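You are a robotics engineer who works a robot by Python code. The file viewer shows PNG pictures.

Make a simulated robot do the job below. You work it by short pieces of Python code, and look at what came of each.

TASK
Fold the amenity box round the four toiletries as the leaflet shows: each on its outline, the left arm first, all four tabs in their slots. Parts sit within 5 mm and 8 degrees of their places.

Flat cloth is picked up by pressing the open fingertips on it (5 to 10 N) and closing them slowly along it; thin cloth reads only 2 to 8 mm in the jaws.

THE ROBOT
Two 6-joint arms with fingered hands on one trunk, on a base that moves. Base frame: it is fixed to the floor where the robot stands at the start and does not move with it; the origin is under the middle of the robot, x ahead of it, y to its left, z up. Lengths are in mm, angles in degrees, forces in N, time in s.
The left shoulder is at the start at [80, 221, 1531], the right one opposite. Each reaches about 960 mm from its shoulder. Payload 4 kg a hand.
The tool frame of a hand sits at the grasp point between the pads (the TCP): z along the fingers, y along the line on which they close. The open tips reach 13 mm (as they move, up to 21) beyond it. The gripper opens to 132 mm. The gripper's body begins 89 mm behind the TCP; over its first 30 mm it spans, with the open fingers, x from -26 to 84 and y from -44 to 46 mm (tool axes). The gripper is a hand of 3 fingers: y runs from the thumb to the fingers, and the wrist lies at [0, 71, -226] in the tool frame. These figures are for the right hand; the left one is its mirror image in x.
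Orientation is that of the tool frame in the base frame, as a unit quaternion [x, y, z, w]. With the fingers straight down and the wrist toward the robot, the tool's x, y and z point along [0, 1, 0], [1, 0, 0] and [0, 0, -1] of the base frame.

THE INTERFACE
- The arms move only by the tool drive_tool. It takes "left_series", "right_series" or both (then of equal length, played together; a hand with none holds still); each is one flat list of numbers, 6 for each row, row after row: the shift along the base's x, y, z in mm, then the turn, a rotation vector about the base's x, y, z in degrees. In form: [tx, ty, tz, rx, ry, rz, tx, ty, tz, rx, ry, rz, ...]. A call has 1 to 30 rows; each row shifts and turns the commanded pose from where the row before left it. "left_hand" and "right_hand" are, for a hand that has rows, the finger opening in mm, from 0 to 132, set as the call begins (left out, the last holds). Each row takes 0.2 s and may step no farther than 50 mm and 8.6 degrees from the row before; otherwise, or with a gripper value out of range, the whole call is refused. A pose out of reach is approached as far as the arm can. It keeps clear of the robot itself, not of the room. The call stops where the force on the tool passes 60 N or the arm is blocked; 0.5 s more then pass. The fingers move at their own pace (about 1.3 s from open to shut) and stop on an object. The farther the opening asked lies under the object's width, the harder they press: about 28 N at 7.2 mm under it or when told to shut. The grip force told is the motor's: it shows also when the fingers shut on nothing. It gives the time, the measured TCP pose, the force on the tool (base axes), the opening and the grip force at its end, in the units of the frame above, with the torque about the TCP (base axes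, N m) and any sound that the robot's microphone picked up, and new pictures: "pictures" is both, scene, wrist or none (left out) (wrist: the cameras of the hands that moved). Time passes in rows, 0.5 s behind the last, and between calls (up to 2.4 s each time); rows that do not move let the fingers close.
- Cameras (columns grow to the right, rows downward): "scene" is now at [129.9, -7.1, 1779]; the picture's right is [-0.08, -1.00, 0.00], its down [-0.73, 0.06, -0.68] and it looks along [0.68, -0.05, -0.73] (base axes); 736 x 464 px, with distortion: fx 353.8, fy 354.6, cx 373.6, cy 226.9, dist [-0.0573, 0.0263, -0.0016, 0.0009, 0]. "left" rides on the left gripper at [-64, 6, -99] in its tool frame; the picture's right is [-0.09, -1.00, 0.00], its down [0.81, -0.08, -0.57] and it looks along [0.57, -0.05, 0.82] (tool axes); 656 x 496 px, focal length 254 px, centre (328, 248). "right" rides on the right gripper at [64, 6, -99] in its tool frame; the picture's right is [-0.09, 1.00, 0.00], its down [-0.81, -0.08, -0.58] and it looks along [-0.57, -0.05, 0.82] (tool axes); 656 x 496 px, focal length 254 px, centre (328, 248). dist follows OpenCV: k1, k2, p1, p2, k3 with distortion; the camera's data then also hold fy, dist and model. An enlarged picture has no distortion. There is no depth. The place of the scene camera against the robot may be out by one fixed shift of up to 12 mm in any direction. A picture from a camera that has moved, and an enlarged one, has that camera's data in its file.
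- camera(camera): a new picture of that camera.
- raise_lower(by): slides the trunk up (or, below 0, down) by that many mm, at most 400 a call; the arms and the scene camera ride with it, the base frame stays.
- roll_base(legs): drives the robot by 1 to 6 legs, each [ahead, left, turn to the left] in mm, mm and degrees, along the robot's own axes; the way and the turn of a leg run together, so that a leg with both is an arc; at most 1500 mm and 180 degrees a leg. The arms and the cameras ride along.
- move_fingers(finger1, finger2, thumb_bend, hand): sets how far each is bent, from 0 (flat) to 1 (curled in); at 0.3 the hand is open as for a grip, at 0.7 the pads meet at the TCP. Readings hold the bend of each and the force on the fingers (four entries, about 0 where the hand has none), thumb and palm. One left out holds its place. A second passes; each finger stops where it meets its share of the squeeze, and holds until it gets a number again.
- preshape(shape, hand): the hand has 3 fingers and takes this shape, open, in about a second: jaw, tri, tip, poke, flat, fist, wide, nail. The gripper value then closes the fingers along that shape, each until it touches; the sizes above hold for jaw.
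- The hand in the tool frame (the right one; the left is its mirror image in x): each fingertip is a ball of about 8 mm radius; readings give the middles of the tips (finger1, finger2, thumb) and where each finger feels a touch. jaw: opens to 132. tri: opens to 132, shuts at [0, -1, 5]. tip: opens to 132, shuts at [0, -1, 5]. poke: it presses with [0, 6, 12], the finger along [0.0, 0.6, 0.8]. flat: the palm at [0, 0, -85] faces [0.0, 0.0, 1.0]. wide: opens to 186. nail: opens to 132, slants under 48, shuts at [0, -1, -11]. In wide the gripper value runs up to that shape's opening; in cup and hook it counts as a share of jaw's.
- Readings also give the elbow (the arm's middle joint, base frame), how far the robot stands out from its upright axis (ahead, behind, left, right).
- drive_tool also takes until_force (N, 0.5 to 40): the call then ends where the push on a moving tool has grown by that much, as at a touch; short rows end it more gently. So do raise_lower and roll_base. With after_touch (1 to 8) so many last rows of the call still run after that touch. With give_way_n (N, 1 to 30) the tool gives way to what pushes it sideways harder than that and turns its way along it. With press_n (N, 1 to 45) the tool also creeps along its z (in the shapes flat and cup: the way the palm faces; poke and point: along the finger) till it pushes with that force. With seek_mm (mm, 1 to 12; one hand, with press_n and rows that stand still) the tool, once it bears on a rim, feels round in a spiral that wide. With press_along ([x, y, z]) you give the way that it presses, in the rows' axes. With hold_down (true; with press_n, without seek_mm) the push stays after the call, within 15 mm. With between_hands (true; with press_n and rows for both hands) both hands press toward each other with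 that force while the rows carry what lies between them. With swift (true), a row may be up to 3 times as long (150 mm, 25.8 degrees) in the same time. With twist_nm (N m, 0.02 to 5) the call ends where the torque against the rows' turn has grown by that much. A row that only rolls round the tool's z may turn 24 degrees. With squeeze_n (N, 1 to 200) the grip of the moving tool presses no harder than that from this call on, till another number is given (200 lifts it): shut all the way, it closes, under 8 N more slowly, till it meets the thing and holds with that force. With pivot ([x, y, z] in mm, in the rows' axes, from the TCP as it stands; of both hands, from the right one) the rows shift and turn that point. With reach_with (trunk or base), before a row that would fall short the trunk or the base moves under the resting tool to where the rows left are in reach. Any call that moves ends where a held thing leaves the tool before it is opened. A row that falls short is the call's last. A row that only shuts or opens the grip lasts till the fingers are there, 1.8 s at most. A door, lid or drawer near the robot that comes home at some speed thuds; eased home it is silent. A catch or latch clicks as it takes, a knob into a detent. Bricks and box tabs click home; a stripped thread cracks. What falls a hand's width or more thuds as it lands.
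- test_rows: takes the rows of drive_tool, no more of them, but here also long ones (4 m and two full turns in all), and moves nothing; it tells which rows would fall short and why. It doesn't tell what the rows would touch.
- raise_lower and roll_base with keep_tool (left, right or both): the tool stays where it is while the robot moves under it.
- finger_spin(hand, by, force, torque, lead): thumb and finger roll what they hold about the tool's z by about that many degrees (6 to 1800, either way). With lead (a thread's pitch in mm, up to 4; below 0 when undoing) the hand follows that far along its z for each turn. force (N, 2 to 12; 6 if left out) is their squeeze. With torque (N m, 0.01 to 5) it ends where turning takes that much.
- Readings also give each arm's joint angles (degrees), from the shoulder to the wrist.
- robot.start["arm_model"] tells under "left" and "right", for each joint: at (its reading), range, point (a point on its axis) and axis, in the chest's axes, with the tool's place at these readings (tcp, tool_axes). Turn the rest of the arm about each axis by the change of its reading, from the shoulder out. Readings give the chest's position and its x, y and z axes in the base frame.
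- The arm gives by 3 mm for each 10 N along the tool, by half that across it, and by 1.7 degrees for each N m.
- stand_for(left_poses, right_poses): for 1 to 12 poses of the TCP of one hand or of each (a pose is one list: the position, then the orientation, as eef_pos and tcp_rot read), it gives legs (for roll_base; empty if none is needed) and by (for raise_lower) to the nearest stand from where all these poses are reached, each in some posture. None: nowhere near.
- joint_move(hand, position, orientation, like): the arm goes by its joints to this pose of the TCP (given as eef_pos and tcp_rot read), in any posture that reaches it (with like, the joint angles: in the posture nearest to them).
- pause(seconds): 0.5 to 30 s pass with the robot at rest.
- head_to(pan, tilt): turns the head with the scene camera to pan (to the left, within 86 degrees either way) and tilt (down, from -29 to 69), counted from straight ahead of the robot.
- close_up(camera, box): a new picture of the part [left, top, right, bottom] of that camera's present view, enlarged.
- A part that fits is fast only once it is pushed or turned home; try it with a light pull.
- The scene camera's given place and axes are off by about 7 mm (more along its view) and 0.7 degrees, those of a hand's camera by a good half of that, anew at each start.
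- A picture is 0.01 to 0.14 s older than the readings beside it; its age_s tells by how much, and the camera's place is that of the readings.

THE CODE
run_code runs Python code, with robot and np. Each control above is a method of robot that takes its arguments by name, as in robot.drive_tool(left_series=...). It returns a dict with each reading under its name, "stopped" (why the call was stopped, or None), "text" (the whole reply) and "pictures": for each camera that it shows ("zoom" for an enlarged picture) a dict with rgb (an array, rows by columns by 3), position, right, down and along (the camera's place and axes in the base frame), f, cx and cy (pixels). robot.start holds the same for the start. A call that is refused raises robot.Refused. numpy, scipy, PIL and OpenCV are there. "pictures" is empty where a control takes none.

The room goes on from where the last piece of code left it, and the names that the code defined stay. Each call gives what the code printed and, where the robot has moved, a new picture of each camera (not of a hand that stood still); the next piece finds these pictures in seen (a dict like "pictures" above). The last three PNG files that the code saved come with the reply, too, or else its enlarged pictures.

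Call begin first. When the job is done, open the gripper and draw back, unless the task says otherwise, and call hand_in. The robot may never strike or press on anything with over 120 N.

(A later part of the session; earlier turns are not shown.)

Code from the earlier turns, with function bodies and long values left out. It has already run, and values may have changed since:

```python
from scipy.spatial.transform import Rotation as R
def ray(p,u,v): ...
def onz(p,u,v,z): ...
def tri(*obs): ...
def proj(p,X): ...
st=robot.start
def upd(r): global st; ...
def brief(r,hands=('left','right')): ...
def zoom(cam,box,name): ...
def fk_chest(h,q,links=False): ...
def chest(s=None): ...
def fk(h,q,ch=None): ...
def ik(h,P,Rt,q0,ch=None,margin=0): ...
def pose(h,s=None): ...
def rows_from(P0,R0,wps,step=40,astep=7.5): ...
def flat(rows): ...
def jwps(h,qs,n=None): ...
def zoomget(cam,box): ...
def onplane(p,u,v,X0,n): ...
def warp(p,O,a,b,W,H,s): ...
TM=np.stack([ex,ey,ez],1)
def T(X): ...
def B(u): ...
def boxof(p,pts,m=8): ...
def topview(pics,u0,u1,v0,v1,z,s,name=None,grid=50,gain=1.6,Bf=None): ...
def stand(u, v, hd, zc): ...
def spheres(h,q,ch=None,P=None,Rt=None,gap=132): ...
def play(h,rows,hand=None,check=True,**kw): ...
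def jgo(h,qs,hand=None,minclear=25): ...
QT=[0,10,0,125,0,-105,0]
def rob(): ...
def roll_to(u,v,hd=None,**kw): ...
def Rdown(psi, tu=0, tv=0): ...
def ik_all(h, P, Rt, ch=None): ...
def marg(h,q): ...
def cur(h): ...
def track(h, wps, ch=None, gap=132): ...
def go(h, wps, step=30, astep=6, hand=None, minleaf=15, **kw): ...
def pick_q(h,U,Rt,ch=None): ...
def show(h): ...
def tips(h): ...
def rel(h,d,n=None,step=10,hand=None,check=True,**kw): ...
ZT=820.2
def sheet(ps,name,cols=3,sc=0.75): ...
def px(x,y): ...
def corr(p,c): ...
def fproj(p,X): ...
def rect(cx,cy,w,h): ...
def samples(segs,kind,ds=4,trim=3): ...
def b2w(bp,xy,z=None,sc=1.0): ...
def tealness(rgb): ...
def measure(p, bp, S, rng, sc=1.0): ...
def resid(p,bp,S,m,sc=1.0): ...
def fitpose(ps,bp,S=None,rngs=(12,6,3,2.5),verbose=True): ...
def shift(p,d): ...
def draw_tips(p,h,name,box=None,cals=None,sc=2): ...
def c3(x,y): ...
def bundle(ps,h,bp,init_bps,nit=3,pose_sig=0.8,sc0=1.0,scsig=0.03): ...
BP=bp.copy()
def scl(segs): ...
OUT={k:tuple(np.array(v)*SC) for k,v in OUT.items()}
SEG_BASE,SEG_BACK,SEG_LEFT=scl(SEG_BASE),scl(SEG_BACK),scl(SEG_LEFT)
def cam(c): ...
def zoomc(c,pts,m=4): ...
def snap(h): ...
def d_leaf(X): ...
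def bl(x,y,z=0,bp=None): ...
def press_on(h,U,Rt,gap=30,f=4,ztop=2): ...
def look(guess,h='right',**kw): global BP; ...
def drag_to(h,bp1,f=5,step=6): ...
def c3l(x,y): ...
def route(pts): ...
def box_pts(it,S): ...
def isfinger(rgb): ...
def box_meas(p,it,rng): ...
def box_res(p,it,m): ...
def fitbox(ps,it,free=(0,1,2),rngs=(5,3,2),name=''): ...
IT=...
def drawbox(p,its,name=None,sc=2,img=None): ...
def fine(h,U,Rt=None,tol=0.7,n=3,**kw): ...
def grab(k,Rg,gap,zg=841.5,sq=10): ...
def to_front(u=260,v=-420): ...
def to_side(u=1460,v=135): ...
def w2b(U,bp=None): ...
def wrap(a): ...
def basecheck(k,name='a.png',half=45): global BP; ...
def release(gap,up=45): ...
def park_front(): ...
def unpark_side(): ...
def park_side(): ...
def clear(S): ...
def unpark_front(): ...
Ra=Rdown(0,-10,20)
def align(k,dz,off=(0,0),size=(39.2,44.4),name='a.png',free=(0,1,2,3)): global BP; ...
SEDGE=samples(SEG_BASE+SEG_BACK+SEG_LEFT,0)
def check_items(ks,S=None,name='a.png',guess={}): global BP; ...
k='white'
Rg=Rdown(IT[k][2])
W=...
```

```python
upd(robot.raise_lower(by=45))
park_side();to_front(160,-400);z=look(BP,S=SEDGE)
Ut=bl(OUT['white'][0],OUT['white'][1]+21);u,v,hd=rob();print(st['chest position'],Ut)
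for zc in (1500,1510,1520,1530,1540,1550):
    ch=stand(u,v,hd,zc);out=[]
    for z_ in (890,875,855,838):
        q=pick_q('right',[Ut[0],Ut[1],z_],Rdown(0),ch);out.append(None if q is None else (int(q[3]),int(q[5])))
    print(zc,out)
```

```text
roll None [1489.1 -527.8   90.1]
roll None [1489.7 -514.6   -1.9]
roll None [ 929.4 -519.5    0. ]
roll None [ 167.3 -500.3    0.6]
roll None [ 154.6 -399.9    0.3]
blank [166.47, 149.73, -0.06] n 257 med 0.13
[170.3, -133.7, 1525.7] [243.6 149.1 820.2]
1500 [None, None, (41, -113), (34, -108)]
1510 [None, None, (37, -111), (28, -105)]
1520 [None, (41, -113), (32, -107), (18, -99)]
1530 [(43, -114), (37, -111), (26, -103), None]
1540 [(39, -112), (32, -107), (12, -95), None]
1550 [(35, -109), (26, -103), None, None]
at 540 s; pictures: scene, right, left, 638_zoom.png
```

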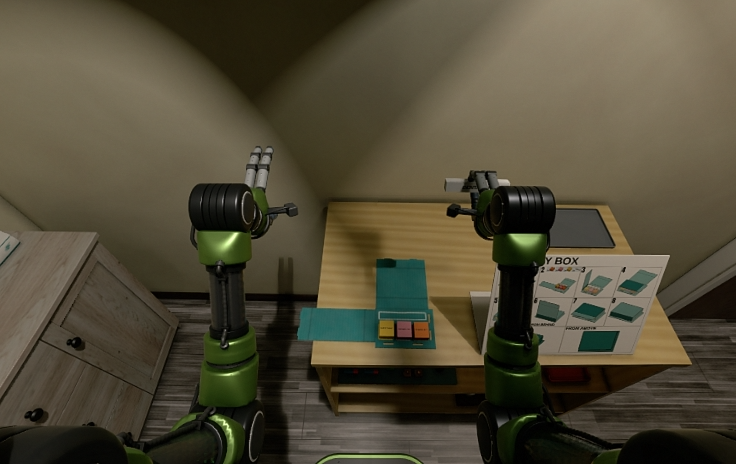

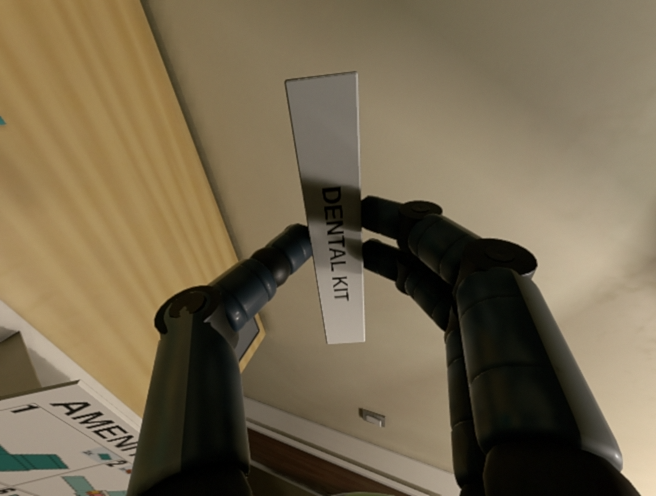

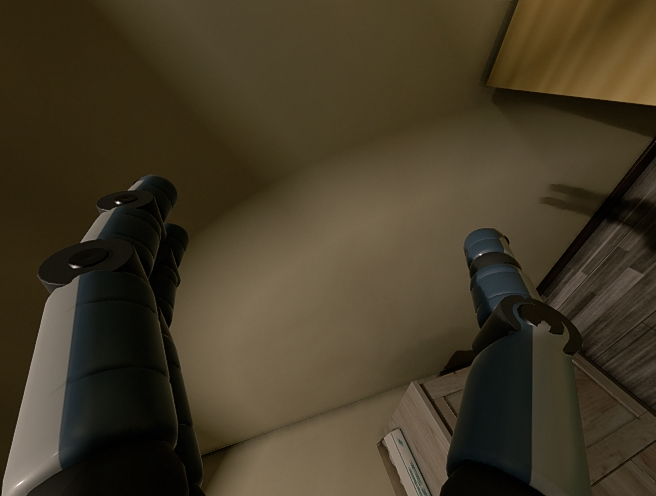

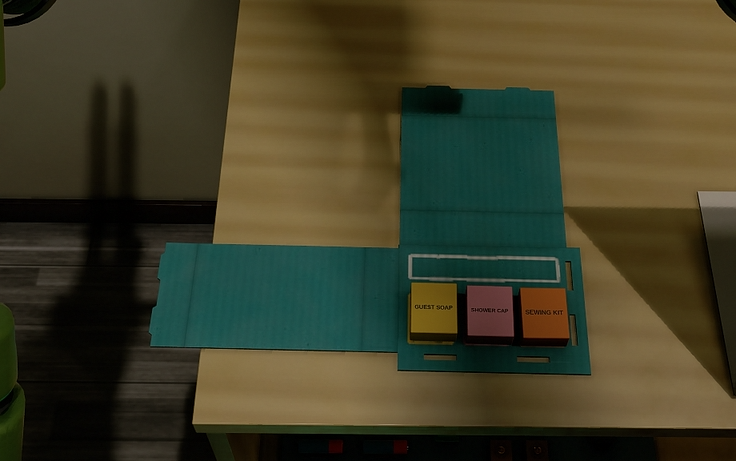

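```python
upd(robot.raise_lower(by=-14))
Ra=Rdown(0,-5,20)
q=pick_q('right',[225,185,930],Ra);print(q)
jgo('right',[[-15,12,0,112,0,-103,0],q])
go('right',[([Ut[0]-3,Ut[1]+14,885],Rdown(0,-2,8)),([Ut[0],Ut[1]+5,860],Rdown(0))]);fine('right',[Ut[0],Ut[1]+4,858],Rdown(0));show('right')
e,ea,it=align('white',5,off=(0,21),size=(133.7,23.7));print(tips('right'))
```

```text
[ -14.5   20.7    0.    73.7   10.4 -112.5   16.4]
right U [242.  152.  857.6] z [-0.002, -0.001, -1.0] y [-0.005, 1.0, -0.001] F [-0.7  0.2 -0.9] gap 19.2 grip 12.1 stop None q [-14.0, 34.0, 0.0, 39.0, 10.0, -112.0, 14.0]
blank [167.45, 152.47, -0.34] n 116 med 0.25
white in hand [245.9, 152.2, 1.0, 860.9, 133.7, 23.7] n 41 med 0.04
offset [1.3 0.8] angle 1.3 dz 3.3
[[229.6 167.7 852.6]
 [253.6 169.2 852.3]
 [241.7 132.8 853.9]]
at 549 s; pictures: scene, right, left, a.png
```

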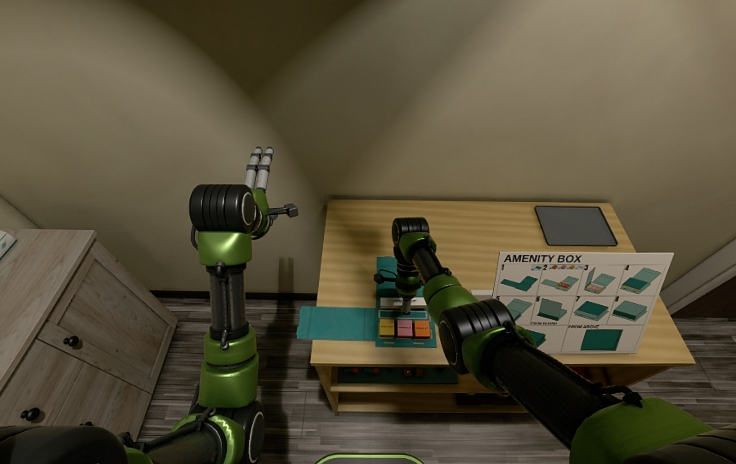

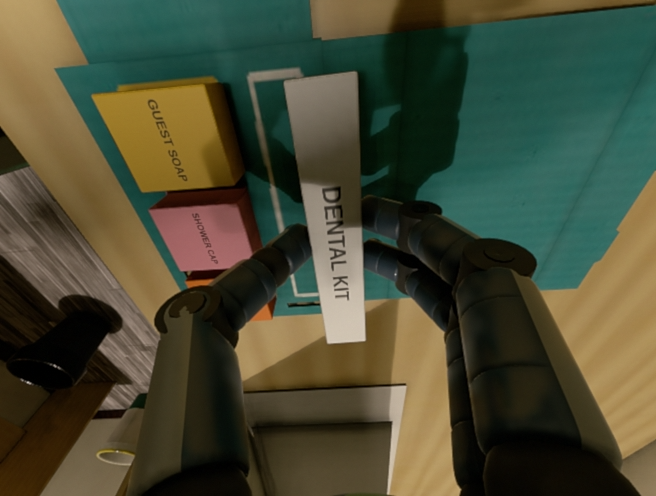

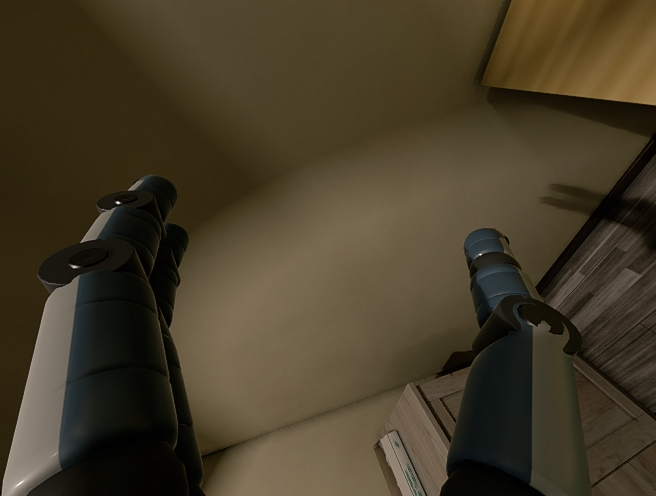

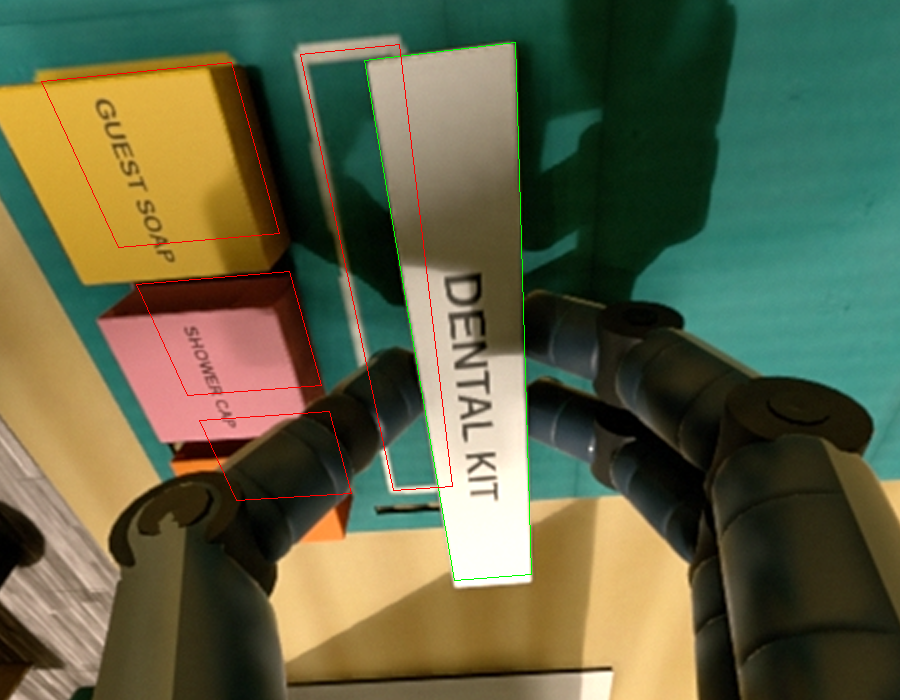

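```python
play('right',[np.r_[TM@np.array([-1.8,0,0]),0,0,-1.2]])
r=rel('right',[0,0,-12],step=3,until_force=2);show('right')
r=rel('right',[0,0,-10],step=1,until_force=2);show('right')
if r['stopped']:
    release(29,up=22)
    W=snap('right');BP=fitpose([W],BP,rngs=(4,2.5))
    it=fitbox([W],[*bl(OUT['white'][0],OUT['white'][1]+21)[:2],0,845,133.7,23.7],name='white');print(w2b(it)-OUT['white'][:2])
    go('right',[([Ut[0]-3,Ut[1]+14,885],Rdown(0,-2,8)),([225,185,930],Ra)],hand=80)
    jgo('right',[[-15,12,0,112,0,-103,0],QT])
    z,its=check_items(['yellow','pink','orange','white'],guess={'white':(0,21)})
```

```text
right U [240.9 153.5 845.4] z [-0.003, -0.004, -1.0] y [0.02, 1.0, -0.004] F [-0.   0.3 -1.2] gap 19.2 grip 12.0 stop None q [-14.0, 36.0, 0.0, 34.0, 10.0, -108.0, 15.0]
STOP stopped in row 9 (right hand): the force on the tool changed by as much as was asked; the commanded pose now lies on the row's line, as far along as the tool got
right U [239.4 155.1 839.4] z [-0.004, -0.002, -1.0] y [0.02, 1.0, -0.002] F [ 1.  -0.2  1.2] gap 19.4 grip 11.8 stop stopped in row 9 (right hand): the force on the tool changed by as much as was asked; the commanded pose now lies on the row's line, as far along as the tool got q [-14.0, 37.0, 0.0, 30.0, 10.0, -106.0, 14.0]
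F [-0.32, 0.51, 1.17]
right U [240.3 153.3 860.6] z [-0.003, -0.004, -1.0] y [0.02, 1.0, -0.004] F [-0.1  0.1 -0.5] gap 27.3 grip 0.0 stop None q [-14.0, 33.0, 0.0, 41.0, 11.0, -113.0, 16.0]
blank [167.89, 154.6, -0.12] n 119 med 0.55
white [243.3, 154.7, -0.3, 845.0, 133.7, 23.7] n 50 med 0.20
[-1.8 21.9]
blank [166.76, 149.96, 0.01] n 139 med 0.10
yellow [197.3, 81.1, -0.1, 845.0, 39.2, 44.4] n 55 med 0.21
   -> [1.3 1. ] -0.1 deg
pink [245.7, 79.4, -0.3, 845.0, 39.2, 44.4] n 55 med 0.21
   -> [ 1.5 -0.8] -0.3 deg
orange [292.5, 78.7, 0.5, 845.0, 39.2, 44.4] n 55 med 0.21
   -> [ 0.2 -1.4] 0.5 deg
white [244.0, 149.5, -0.2, 845.0, 133.5, 23.5] n 42 med 0.12
   -> [ 0.1 21.1] -0.3 deg
at 563 s; pictures: scene, right, a.png
```

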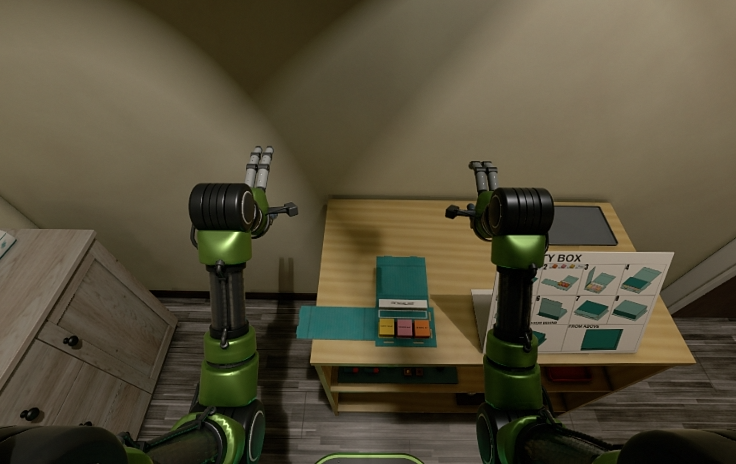

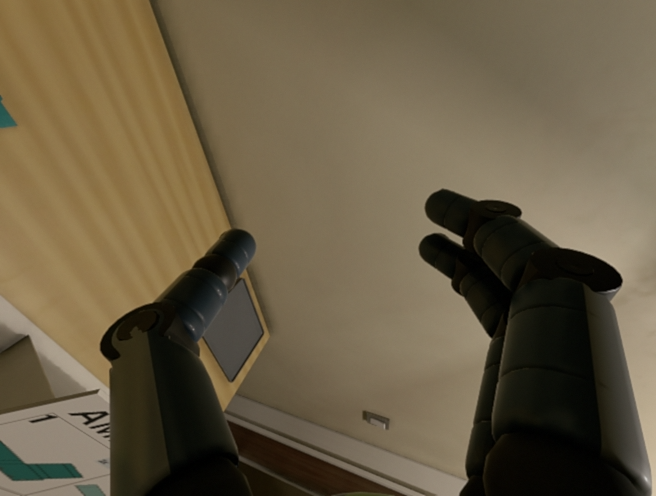

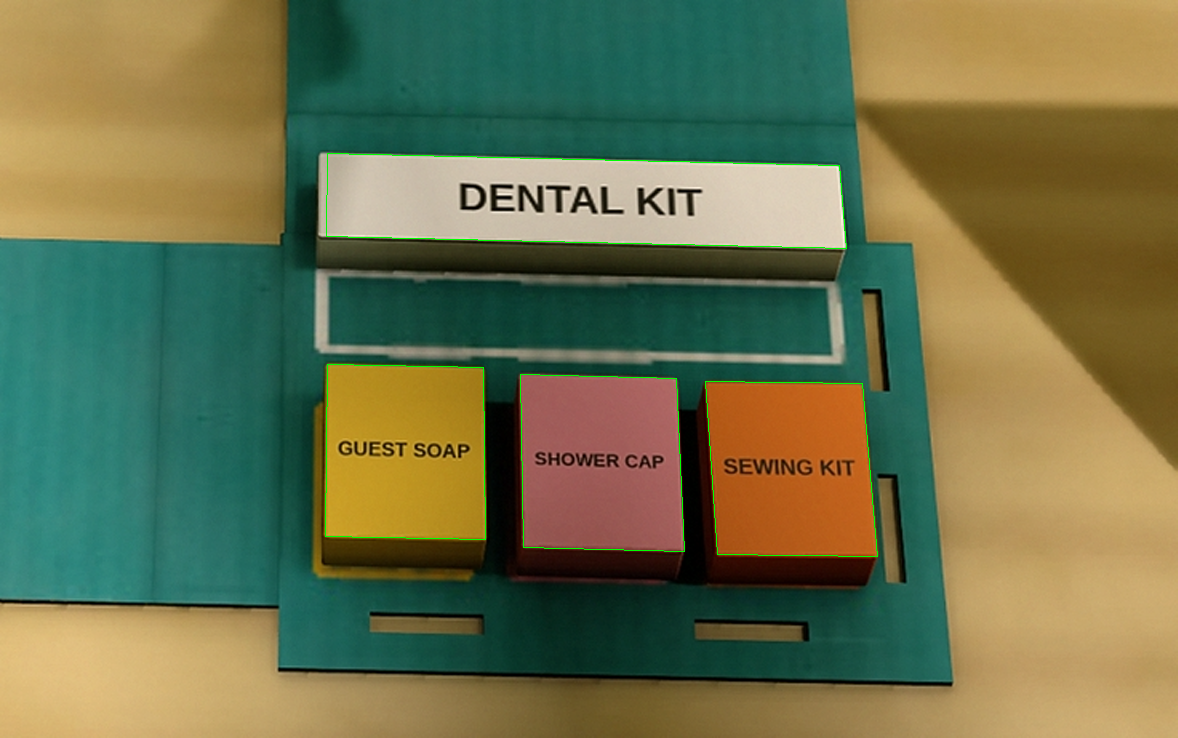

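```python
unpark_front()
def meas_item(kk,g=None):
    global BP
    W=snap('right');BP=fitpose([W],BP,rngs=(4,2.5),verbose=False)
    it=fitbox([W],[*(bl(*OUT[kk][:2])[:2] if g is None else g),BP[2],845,39.2,44.4],name=kk,rngs=(4,3,2));return w2b(it)-OUT[kk][:2],it
for kk,want in (('yellow',np.array([-2.0,-1.7])),('pink',np.array([-1.8,0.3]))):
    Ut=bl(*OUT[kk][:2])
    go('right',[([Ut[0]+1,Ut[1]+1,880],Rdown(180))],hand=55);fine('right',[Ut[0]+1,Ut[1]+1,866],Rdown(180))
    e0,it=meas_item(kk);print('before',e0)
    fine('right',[it[0],it[1]+0.5,864],Rdown(180))
    r=rel('right',[0,0,841.5-cur('right')[0][2]],step=3,until_force=3)
    assert not r['stopped']
    e1,it=meas_item(kk,it[:2]);print('low',e1)
    play('right',[[0]*6]*8,hand=0,squeeze_n=8)
    e2,it=meas_item(kk,it[:2]);print('gripped',e2)
    d_=e1+want-e2
    rel('right',[0,0,2.5]);rel('right',[d_[0],d_[1],0]);r=rel('right',[0,0,-7],step=1,until_force=1.5)
    e3,it=meas_item(kk,it[:2]+d_);print('moved by',e3-e1)
    d_=e1+want-e3
    if np.abs(d_).max()>0.9:
        rel('right',[0,0,2.5]);rel('right',[d_[0],d_[1],0]);r=rel('right',[0,0,-7],step=1,until_force=1.5)
        e3,it=meas_item(kk,it[:2]+d_);print('moved by',e3-e1)
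    release(54,up=40)
go('right',[([300,200,930],Rdown(130))],hand=80);go('right',[([330,215,930],Rdown(110))])
z,its=check_items(['yellow','pink','orange'])
```

```text
yellow [197.6, 84.0, -0.5, 845.0, 39.2, 44.4] n 55 med 0.20
before [2.7 2.1]
yellow [197.8, 83.4, -0.1, 845.0, 39.2, 44.4] n 55 med 0.19
low [3.3 2.3]
yellow [197.3, 82.3, -0.3, 845.0, 39.2, 44.4] n 46 med 0.16
gripped [2.9 1.1]
STOP stopped in row 6 (right hand): the force on the tool changed by as much as was asked; the commanded pose now lies on the row's line, as far along as the tool got
yellow [195.8, 82.4, 0.1, 845.0, 39.2, 44.4] n 47 med 0.21
moved by [-2.7 -1.1]
F [0.07, 0.06, 1.27]
right U [197.6  81.8 882.3] z [0.001, 0.003, -1.0] y [-0.006, -1.0, -0.003] F [ 0.2 -0.  -0.2] gap 54.0 grip 0.0 stop None q [-28.0, -1.0, 0.0, 93.0, -22.0, -57.0, -145.0]
pink [247.5, 82.4, -0.4, 845.0, 39.2, 44.4] n 55 med 0.02
before [3.1 0.7]
pink [246.3, 81.8, -0.3, 845.0, 39.2, 44.4] n 55 med 0.02
low [2.9 0.6]
pink [246.0, 79.5, 0.1, 845.0, 39.2, 44.4] n 55 med 0.18
gripped [ 2.6 -1.6]
STOP stopped in row 5 (right hand): the force on the tool changed by as much as was asked; the commanded pose now lies on the row's line, as far along as the tool got
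pink [244.9, 82.3, 0.3, 845.0, 39.2, 44.4] n 52 med 0.18
moved by [-2.1  1.3]
STOP stopped in row 5 (right hand): the force on the tool changed by as much as was asked; the commanded pose now lies on the row's line, as far along as the tool got
pink [245.1, 81.5, 0.4, 845.0, 39.2, 44.4] n 55 med 0.19
moved by [-1.9  0.6]
F [-0.43, 0.6, 1.28]
right U [246.2  84.1 879.4] z [0.001, -0.002, -1.0] y [-0.004, -1.0, 0.002] F [-0.8  0.2  0. ] gap 54.7 grip 0.0 stop None q [-21.0, -4.0, 0.0, 96.0, -17.0, -55.0, -153.0]
blank [166.81, 149.79, 0.01] n 128 med 0.14
yellow [195.2, 79.7, -0.0, 845.0, 39.2, 44.4] n 55 med 0.35
   -> [-0.8 -0.3] -0.1 deg
pink [244.1, 79.8, -0.1, 845.0, 39.2, 44.4] n 55 med 0.21
   -> [-0.1 -0.2] -0.2 deg
orange [292.6, 78.5, 0.5, 845.0, 39.2, 44.4] n 55 med 0.23
   -> [ 0.2 -1.4] 0.5 deg
at 612 s; pictures: scene, right, a.png
```

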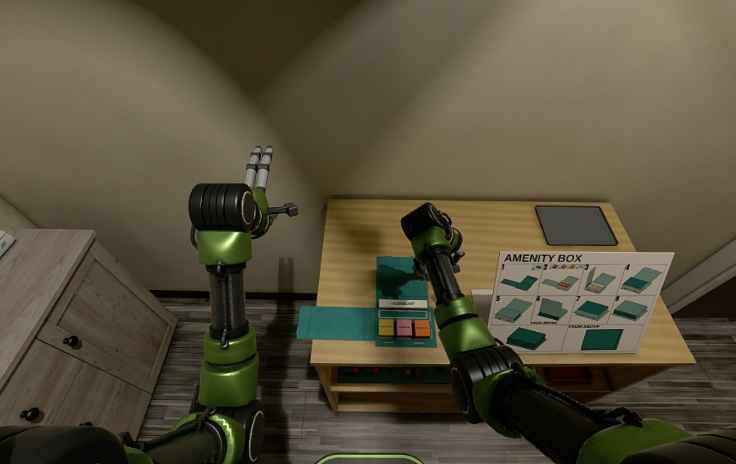

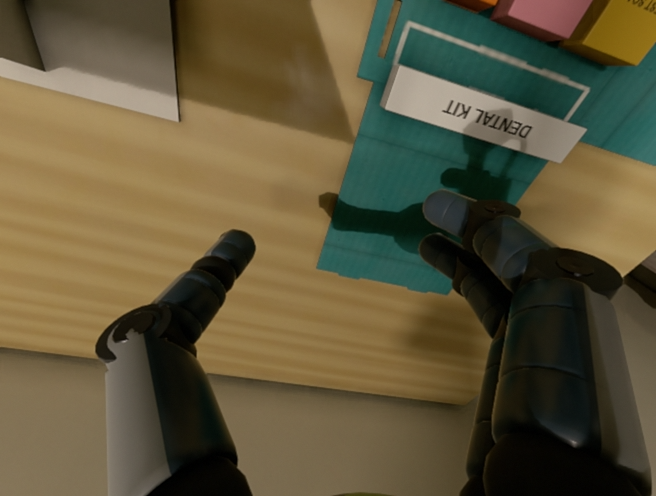

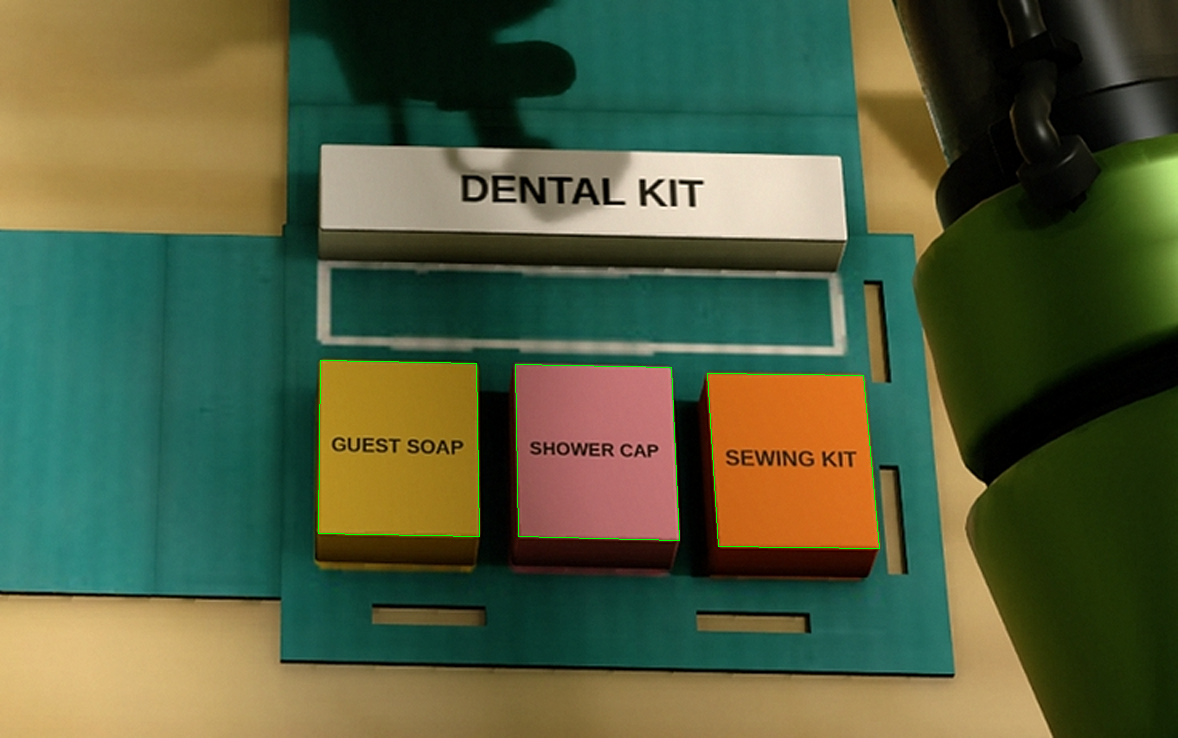

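```python
Rp=Rdown(83)
go('right',[([244,188,880],Rp)],hand=80);fine('right',[244,186,862],Rp)
r=rel('right',[0,0,840-cur('right')[0][2]],step=3,until_force=3);show('right');print(tips('right'))
def meas_kit(dy):
    global BP
    W=snap('right');b_=fitpose([W],BP,S=SEDGE,rngs=(4,2.5))
    it=fitbox([W],[*bl(OUT['white'][0]-0.8,OUT['white'][1]+dy)[:2],BP[2],845,135.3,23.6],name='kit',rngs=(4,3,2));print(w2b(it,b_)-OUT['white'][:2],it[2]-b_[2]);drawbox(W,[it],'a.png',sc=1.5);return it,b_
it,b_=meas_kit(22)
r=rel('right',[0,-22,0],step=2,until_force=3);show('right');print(tips('right'))
it,b_=meas_kit(22-(it[1]+11.8+8-tips('right')[[0,2],1].mean()))
```

```text
right U [243.2 185.7 840.2] z [0.0, 0.0, -1.0] y [-0.993, 0.122, 0.0] F [0.4 0.5 0.3] gap 78.5 grip 0.0 stop None q [-21.0, 34.0, 0.0, 35.0, -34.0, -91.0, -55.0]
[[194.6 179.2 835. ]
 [197.7 202.8 835.3]
 [292.5 180.1 835.6]]
blank [165.67, 152.82, -0.17] n 72 med 0.30
kit [243.4, 152.7, -0.4, 845.0, 135.3, 23.6] n 46 med 0.05
[ 0.5 21.7] -0.1897383918916735
right U [244.1 164.9 839.6] z [-0.001, 0.003, -1.0] y [-0.993, 0.122, 0.001] F [-0.5  0.8 -0.3] gap 78.5 grip 0.0 stop None q [-22.0, 28.0, 0.0, 45.0, -34.0, -95.0, -57.0]
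[[195.4 158.4 834.4]
 [198.5 182.  834.8]
 [293.4 159.2 834.9]]
blank [166.06, 152.57, 0.26] n 76 med 0.70
kit [243.3, 137.7, -0.5, 845.0, 135.3, 23.6] n 44 med 0.02
[-0.   6.4] -0.7683302070377338
at 621 s; pictures: scene, right, a.png
```

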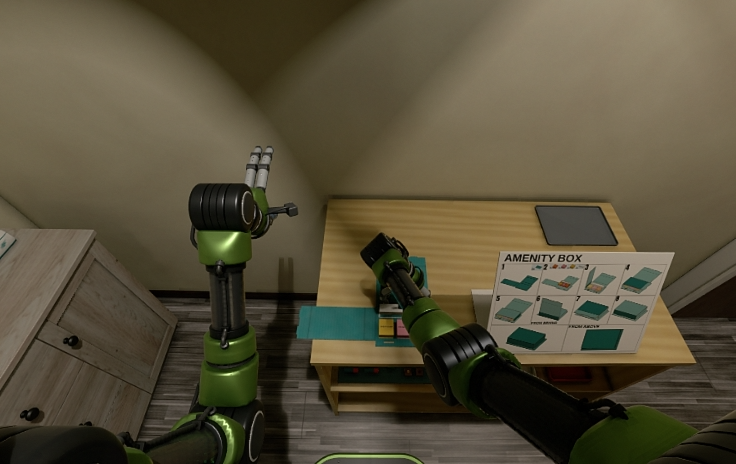

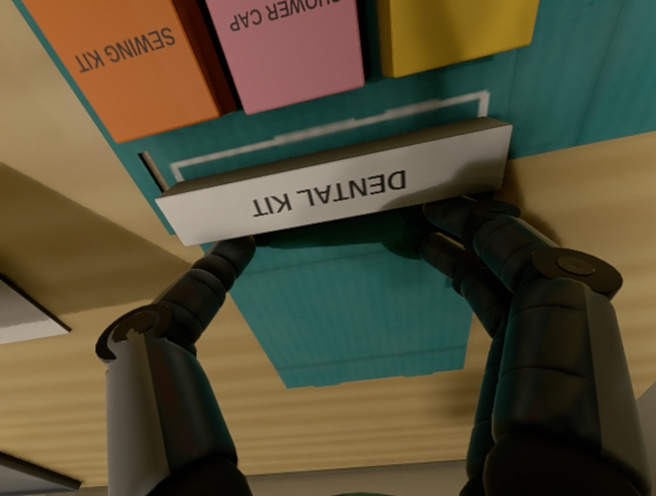

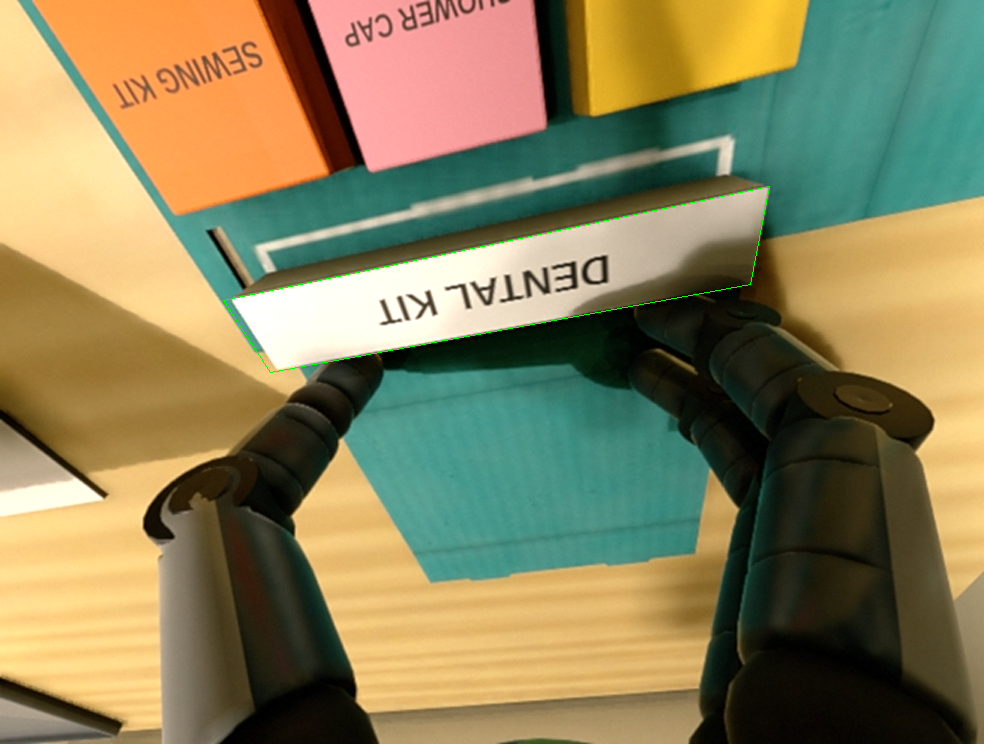

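```python
r=rel('right',[0,-6.0,0],step=1.5,until_force=3);show('right')
W=snap('right')
Bf=lambda U:b2w(BP+[0,2.6,0],[[U[0],U[1],U[2]-ZT]])[0]
topview([W],-15,180,-80,15,ZT+2,5,'b.png',grid=10,Bf=Bf)
rel('right',[0,6,0]);rel('right',[0,0,50]);go('right',[([330,215,930],Rdown(110))])
def check_items(ks,S=None,name='a.png',guess={}):
    global BP
    z=zoomc('scene',b2w(BP,[[-20,-125,0],[175,-125,0],[175,40,25],[-20,40,25]]),3)
    BP=fitpose([z],BP,S=SEDGE if S is None else S,rngs=(6,4,2.5));its=[]
    for kk in ks:
        sz=(135.3,23.6) if kk=='white' else (39.2,44.4)
        it=fitbox([z],[*bl(*(np.array(OUT[kk][:2])+guess.get(kk,(0,0))))[:2],BP[2],845,*sz],name=kk,rngs=(4,3,2));print('   ->',w2b(it)-OUT[kk][:2],'%.1f deg'%wrap(it[2]-BP[2]));its.append(it)
    drawbox(z,its,name,sc=1.6);return z,its
z,its=check_items(['yellow','pink','orange','white'])
```

```text
right U [244.  159.5 842.1] z [-0.001, 0.003, -1.0] y [-0.992, 0.124, 0.001] F [-0.6  0.5 -0.2] gap 78.5 grip 0.0 stop None q [-22.0, 27.0, 0.0, 48.0, -34.0, -96.0, -57.0]
blank [166.78, 149.77, 0.03] n 135 med 0.13
yellow [195.2, 79.6, 0.0, 845.0, 39.2, 44.4] n 55 med 0.35
   -> [-0.8 -0.3] -0.0 deg
pink [244.1, 79.8, -0.1, 845.0, 39.2, 44.4] n 55 med 0.23
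   -> [-0.1 -0.2] -0.1 deg
orange [292.5, 78.5, 0.6, 845.0, 39.2, 44.4] n 55 med 0.22
   -> [ 0.2 -1.5] 0.5 deg
white [243.6, 129.0, -0.4, 845.0, 135.3, 23.6] n 55 med 0.18
   -> [-0.4  0.8] -0.5 deg
at 627 s; pictures: scene, right, b.png, a.png
```

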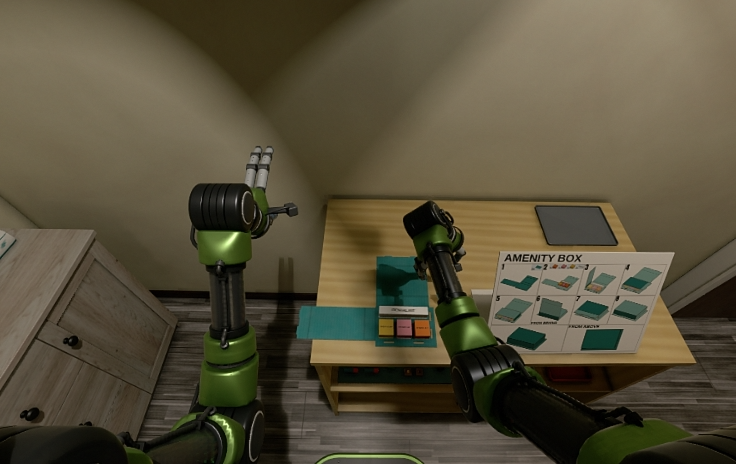

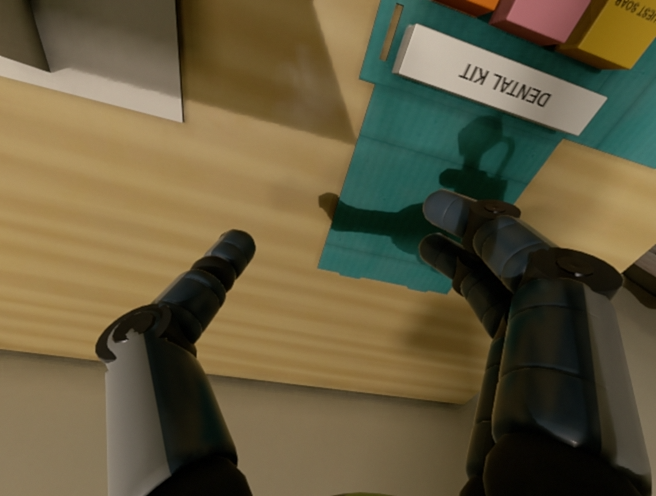

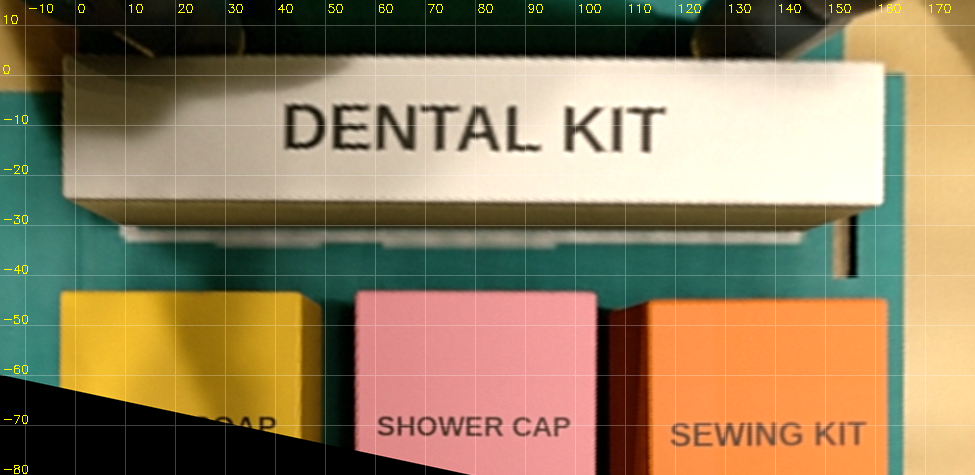

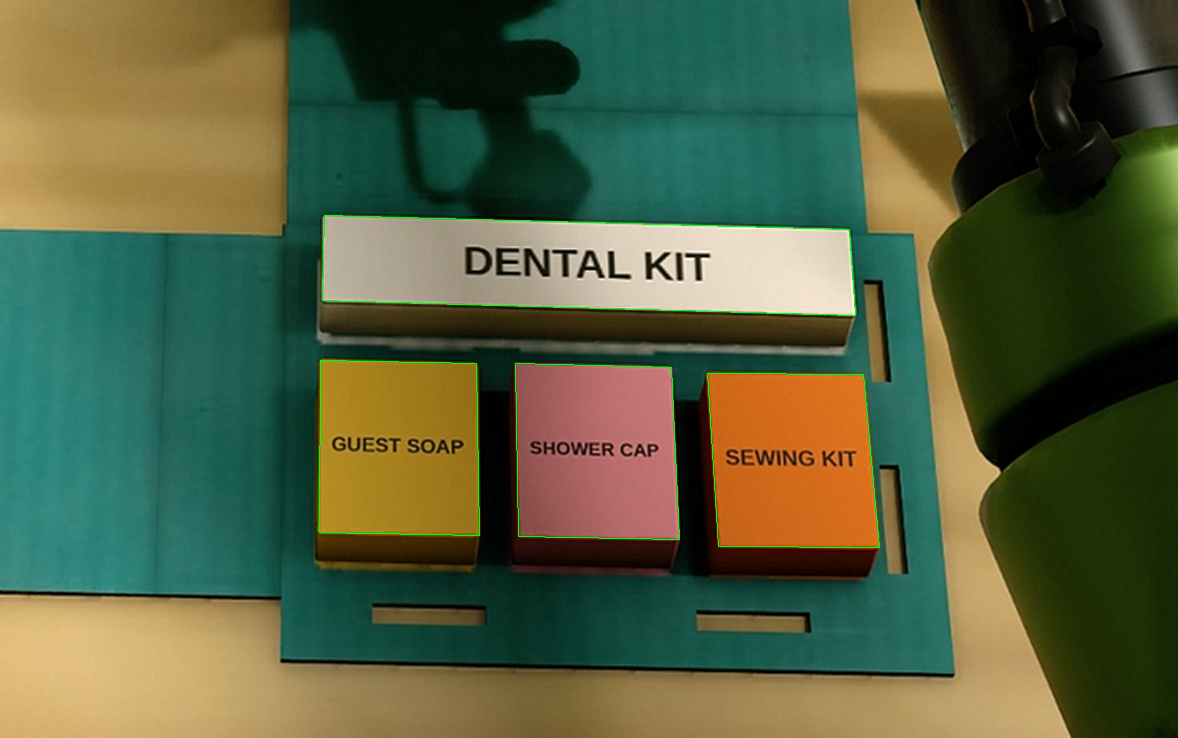

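```python
ARM=dict(L1=31.0,L2=153.0,L3=29.7,tab=3.3,yf=-99.9,yb=-3.7)
HZ=2.0  # hinge height (inner surface)
def dirv(a): a=np.radians(a);return np.array([-np.cos(a),0,np.sin(a)])      # along panel, outward from base
def inn(a): a=np.radians(a);return np.array([np.sin(a),0,np.cos(a)])        # inner normal
def chain(t1,t2,t3=0,A=None):
    A=A or ARM
    p0=np.array([0,0,HZ]);p1=p0+A['L1']*dirv(t1);p2=p1+A['L2']*dirv(t1+t2);p3=p2+A['L3']*dirv(t1+t2+t3);p4=p3+A['tab']*dirv(t1+t2+t3)
    return p0,p1,p2,p3,p4
def Fm(fp): return R.from_euler('z',fp[2],degrees=True).as_matrix()
def f2t(fp,X): return np.array([fp[0],fp[1],ZT])+Fm(fp)@np.array(X,float)
def grip_pose(fp,t1,t2,s=123,depth=15,yaw=0,A=None,extra=0):
    A=A or ARM
    p0,p1,p2,_,_=chain(t1,t2,A=A);a=t1+t2
    X=p1+(s+extra)*dirv(a)-1.5*inn(a);X[1]=A['yf']+depth
    y=-inn(a);z=np.cos(np.radians(yaw))*np.array([0,1.,0])-np.sin(np.radians(yaw))*dirv(a)
    return f2t(fp,X),TM@Fm(fp)@np.stack([np.cross(y,z),y,z],1)
def ik_path(h,poses,q0,ch):
    qs=[];q=q0;em=0
    for U,Rt in poses:
        q,e=ik(h,B(U),Rt,q,ch);qs.append(q);em=max(em,e)
    return np.array(qs),em
fp=np.array([115,145,0.])
path=[(t,0) for t in range(0,101,10)]+[(90,t) for t in range(10,81,10)]
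for (u,v,zc) in ((130,-450,1400),(130,-480,1350),(200,-480,1350),(60,-480,1350),(130,-520,1320)):
  ch=stand(u,v,0,zc)
  qr=pick_q('right',f2t(fp,[76,95,14]),Rdown(-135),ch)
  print((u,v,zc),'right',None if qr is None else (qr.round(),clear(spheres('right',qr,ch))))
  for yaw in (0,15):
    ps=[grip_pose(fp,*t,yaw=yaw) for t in path][::-1]
    q0,e=ik('left',B(ps[0][0]),ps[0][1],[-30,0,0,60,0,10,0],ch)
    qs,em=ik_path('left',ps,q0,ch);print('   yaw',yaw,'err %.1f'%em,'start',qs[-1].round(),'mid',qs[8].round(),'end',qs[0].round(),'maxstep',np.abs(np.diff(qs,axis=0)).max().round())
```

```text
(130, -450, 1400) right (array([-11.,  32.,   0.,  57.,  25., -57., 138.]), {'leaf': 142, 'wall': 268, 'table': 22})
   yaw 0 err 0.0 start [-15.  -5.   0.  49.  11.  87. 170.] mid [-38. -18.   0. 106.  12.  -5.  70.] end [-57.   1.   0.  82. -46. -54.  80.] maxstep 82.0
   yaw 15 err 9.1 start [  4.  -5.   0.  49. 164. -88.  13.] mid [-39. -16.   0. 115.  -0. -27.  92.] end [-60.   9.   0.  74. -47. -68.  93.] maxstep 40.0
(130, -480, 1350) right (array([-10.,  37.,   0.,  56.,  25., -61., 140.]), {'leaf': 142, 'wall': 268, 'table': 22})
   yaw 0 err 66.8 start [  6. -11.   0.  69. 164. -72.  10.] mid [-35. -15.   0. 112.  19. -15.  63.] end [-53.   2.   0.  89. -40. -58.  70.] maxstep 43.0
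   yaw 15 err 8.8 start [  3.  -9.   0.  64. 164. -76.  16.] mid [-35. -12.   0. 119.   6. -36.  86.] end [-57.  10.   0.  81. -45. -71.  84.] maxstep 28.0
(200, -480, 1350) right (array([-17.,  41.,   0.,  49.,  22., -56., 145.]), {'leaf': 139, 'wall': 268, 'table': 22})
   yaw 0 err 32.8 start [ 13. -10.   0.  67. 164. -74.  14.] mid [-22. -20.   0. 116.  54. -22.  28.] end [-46.  -6.   0.  98. -36. -54.  63.] maxstep 26.0
   yaw 15 err 0.0 start [ 17.  -7.   0.  62. 155. -80.  27.] mid [-23. -17.   0. 124.  25. -38.  67.] end [-51.   1.   0.  92. -42. -69.  78.] maxstep 21.0
(60, -480, 1350) right (array([ -4.,  35.,   0.,  59.,  28., -66., 134.]), {'leaf': 142, 'wall': 268, 'table': 22})
   yaw 0 err 0.0 start [-28.  -5.   0.  61.  21.  78. 157.] mid [-45.  -8.   0. 106. -19. -16. 101.] end [-59.  11.   0.  77. -44. -60.  76.] maxstep 39.0
   yaw 15 err 42.3 start [ -4.  -8.   0.  65. 164. -73.  13.] mid [-45.  -5.   0. 113. -10. -36. 102.] end [-61.  20.   0.  66. -46. -71.  90.] maxstep 44.0
(130, -520, 1320) right (array([-10.,  46.,   0.,  44.,  26., -59., 138.]), {'leaf': 142, 'wall': 268, 'table': 22})
   yaw 0 err 66.6 start [  4.  -8.   0.  73. 164. -65.  11.] mid [-31.  -9.   0. 112.  25. -22.  58.] end [-49.   6.   0.  89. -36. -58.  63.] maxstep 32.0
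   yaw 15 err 8.3 start [  3.  -6.   0.  68. 164. -69.  18.] mid [-31.  -5.   0. 118.  11. -42.  81.] end [-53.  14.   0.  81. -42. -71.  78.] maxstep 23.0
at 627 s; pictures: none, as the robot has not moved
```

```python
for (u,v,zc) in ((240,-470,1380),(280,-470,1380),(320,-470,1380),(280,-470,1330),(280,-520,1330),(280,-430,1400)):
  ch=stand(u,v,0,zc)
  qr=pick_q('right',f2t(fp,[76,95,14]),Rdown(-125),ch)
  print((u,v,zc),'right',None if qr is None else (qr.round(),clear(spheres('right',qr,ch))))
  for yaw in (0,10,20):
    ps=[grip_pose(fp,*t,yaw=yaw) for t in path][::-1]
    q0,e=ik('left',B(ps[0][0]),ps[0][1],[-30,0,0,80,-30,-50,50],ch)
    qs,em=ik_path('left',ps,q0,ch);print('   yaw',yaw,'err %.1f'%em,'start',qs[-1].round(),'mid',qs[8].round(),'end',qs[0].round(),'maxstep',np.abs(np.diff(qs,axis=0)).max().round(),'min|j6|',np.abs(qs[:,5]).min().round(),'marg',min(marg('left',q) for q in qs).round())
```

```text
(240, -470, 1380) right (array([-20.,  45.,   0.,  36.,  29., -51., 133.]), {'leaf': 128, 'wall': 262, 'table': 22})
   yaw 0 err 13.5 start [ 18.  -6.   0.  55. 164. -82.  14.] mid [-13. -23.   0. 113.  74. -27.   7.] end [-42. -11.   0.  97. -36. -47.  63.] maxstep 24.0 min|j6| 25.0 marg 0.0
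   yaw 10 err 0.0 start [ 23.  -3.   0.  52. 155. -86.  24.] mid [-15. -22.   0. 119.  48. -32.  39.] end [-47.  -7.   0.  94. -41. -58.  75.] maxstep 21.0 min|j6| 32.0 marg 9.0
   yaw 20 err 0.0 start [ 29.   1.   0.  47. 144. -93.  34.] mid [-16. -20.   0. 124.  33. -43.  60.] end [-50.  -1.   0.  90. -44. -68.  83.] maxstep 20.0 min|j6| 43.0 marg 20.0
(280, -470, 1380) right (array([-23.,  53.,   0.,  22.,  30., -44., 132.]), {'leaf': 124, 'wall': 262, 'table': 22})
   yaw 0 err 0.0 start [ 23.  -4.   0.  52. 162. -84.  17.] mid [ -3. -24.   0. 114.  79. -37.   2.] end [-36. -15.   0. 100. -32. -43.  56.] maxstep 20.0 min|j6| 30.0 marg 2.0
   yaw 10 err 0.0 start [ 31.  -0.   0.  49. 150. -90.  29.] mid [ -5. -23.   0. 120.  58. -40.  29.] end [-42. -11.   0.  98. -39. -55.  70.] maxstep 19.0 min|j6| 37.0 marg 14.0
   yaw 20 err 0.0 start [ 36.   5.   0.  42. 140. -97.  38.] mid [ -6. -21.   0. 125.  43. -48.  50.] end [-45.  -6.   0.  95. -42. -66.  80.] maxstep 17.0 min|j6| 48.0 marg 18.0
(320, -470, 1380) right None
   yaw 0 err 0.0 start [ 31.  -1.   0.  49. 156. -86.  23.] mid [  7. -24.   0. 114.  81. -47.  -1.] end [-29. -18.   0. 103. -26. -39.  47.] maxstep 18.0 min|j6| 33.0 marg 8.0
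   yaw 10 err 0.0 start [ 38.   4.   0.  44. 145. -93.  33.] mid [  5. -23.   0. 120.  64. -48.  22.] end [-36. -15.   0. 101. -36. -51.  64.] maxstep 18.0 min|j6| 40.0 marg 19.0
   yaw 20 err 0.0 start [  42.   11.    0.   34.  136. -102.   39.] mid [  3. -21.   0. 125.  50. -55.  42.] end [-40. -10.   0.  99. -41. -62.  76.] maxstep 20.0 min|j6| 50.0 marg 13.0
(280, -470, 1330) right (array([-23.,  47.,   0.,  42.,  24., -56., 140.]), {'leaf': 118, 'wall': 262, 'table': 22})
   yaw 0 err 0.0 start [ 23. -11.   0.  70. 162. -73.  21.] mid [ -3. -24.   0. 123.  68. -39.  15.] end [-36. -16.   0. 109. -28. -51.  50.] maxstep 17.0 min|j6| 37.0 marg 2.0
   yaw 10 err 0.0 start [ 31.  -7.   0.  67. 149. -79.  35.] mid [ -5. -23.   0. 128.  50. -45.  39.] end [-42. -11.   0. 107. -36. -61.  64.] maxstep 16.0 min|j6| 45.0 marg 15.0
   yaw 20 err 0.0 start [ 36.  -3.   0.  63. 140. -87.  46.] mid [ -6. -19.   0. 132.  38. -55.  58.] end [-45.  -6.   0. 103. -40. -72.  74.] maxstep 16.0 min|j6| 55.0 marg 15.0
(280, -520, 1330) right None
   yaw 0 err 1.4 start [ 20.  -4.   0.  63. 164. -72.  18.] mid [ -3. -16.   0. 117.  66. -41.  17.] end [-31.  -9.   0. 104. -23. -49.  44.] maxstep 15.0 min|j6| 40.0 marg 0.0
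   yaw 10 err 0.0 start [ 26.  -1.   0.  60. 153. -78.  31.] mid [ -4. -15.   0. 122.  50. -47.  40.] end [-36.  -5.   0. 101. -33. -58.  59.] maxstep 15.0 min|j6| 47.0 marg 11.0
   yaw 20 err 0.0 start [ 31.   4.   0.  55. 143. -85.  42.] mid [ -5. -11.   0. 126.  38. -57.  58.] end [-40.  -1.   0.  98. -38. -68.  70.] maxstep 15.0 min|j6| 57.0 marg 21.0
(280, -430, 1400) right (array([-24.,  40.,   0.,  43.,  25., -50., 139.]), {'leaf': 118, 'wall': 262, 'table': 22})
   yaw 0 err 0.0 start [ 28.  -6.   0.  49. 159. -90.  19.] mid [ -4. -29.   0. 114.  86. -35.  -7.] end [-42. -19.   0. 100. -39. -43.  66.] maxstep 27.0 min|j6| 23.0 marg 5.0
   yaw 10 err 0.0 start [ 36.  -2.   0.  45. 146. -96.  30.] mid [ -6. -30.   0. 121.  64. -36.  21.] end [-47. -14.   0.  98. -43. -55.  78.] maxstep 24.0 min|j6| 31.0 marg 18.0
   yaw 20 err 0.0 start [  41.    4.    0.   38.  136. -103.   37.] mid [ -8. -28.   0. 126.  46. -43.  46.] end [-51.  -9.   0.  95. -45. -67.  86.] maxstep 21.0 min|j6| 41.0 marg 12.0
at 627 s; pictures: none, as the robot has not moved
```

```python
go('right',[([270,170,980],Rdown(120))])
jgo('right',[[-18,12,0,115,-15,-103,-40],[-22,10,0,125,0,-105,0]],hand=132)
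route([(240,-468,0)])
ch=stand(*rob(),1360);print([clear(spheres(h,st[h+'_joint angles'],ch)) for h in ('left','right')])
upd(robot.raise_lower(by=1360-st['chest position'][2]));print(st['chest position'])
Rh=Rdown(-125);Uh=bl(76,97,14)
q=pick_q('right',[Uh[0],Uh[1],930],Rh);print(q,pick_q('right',Uh,Rh))
jgo('right',[[-20,22,0,105,12,-90,70],q]);show('right')
go('right',[([Uh[0],Uh[1],870],Rh)]);show('right');print([w2b(t) for t in tips('right')])
```

```text
roll None [ 243.5 -470.     0.5]
[{'leaf': 353, 'wall': 399, 'table': 174}, {'leaf': 160, 'wall': 432, 'table': 175}]
[171.8, -242.9, 1361.3]
[-15.1  41.5   0.   62.9  25.4 -73.3 139.9] [-15.1  41.4   0.   47.1  28.6 -59.1 132.1]
right U [242.5 250.3 928. ] z [0.004, -0.001, -1.0] y [0.822, -0.57, 0.004] F [-0.1 -0.  -0.2] gap 131.9 grip 0.0 stop None q [-15.0, 41.0, 0.0, 64.0, 25.0, -74.0, 140.0]
right U [244.6 249.2 870.4] z [0.002, -0.001, -1.0] y [0.816, -0.578, 0.002] F [-0.4 -0.2  1.2] gap 131.9 grip 0.0 stop None q [-15.0, 40.0, 0.0, 57.0, 26.0, -66.0, 136.0]
[array([145.4,  65.9]), array([131.2,  47.2]), array([ 16.3, 143.7])]
at 642 s; pictures: scene, right, left
```

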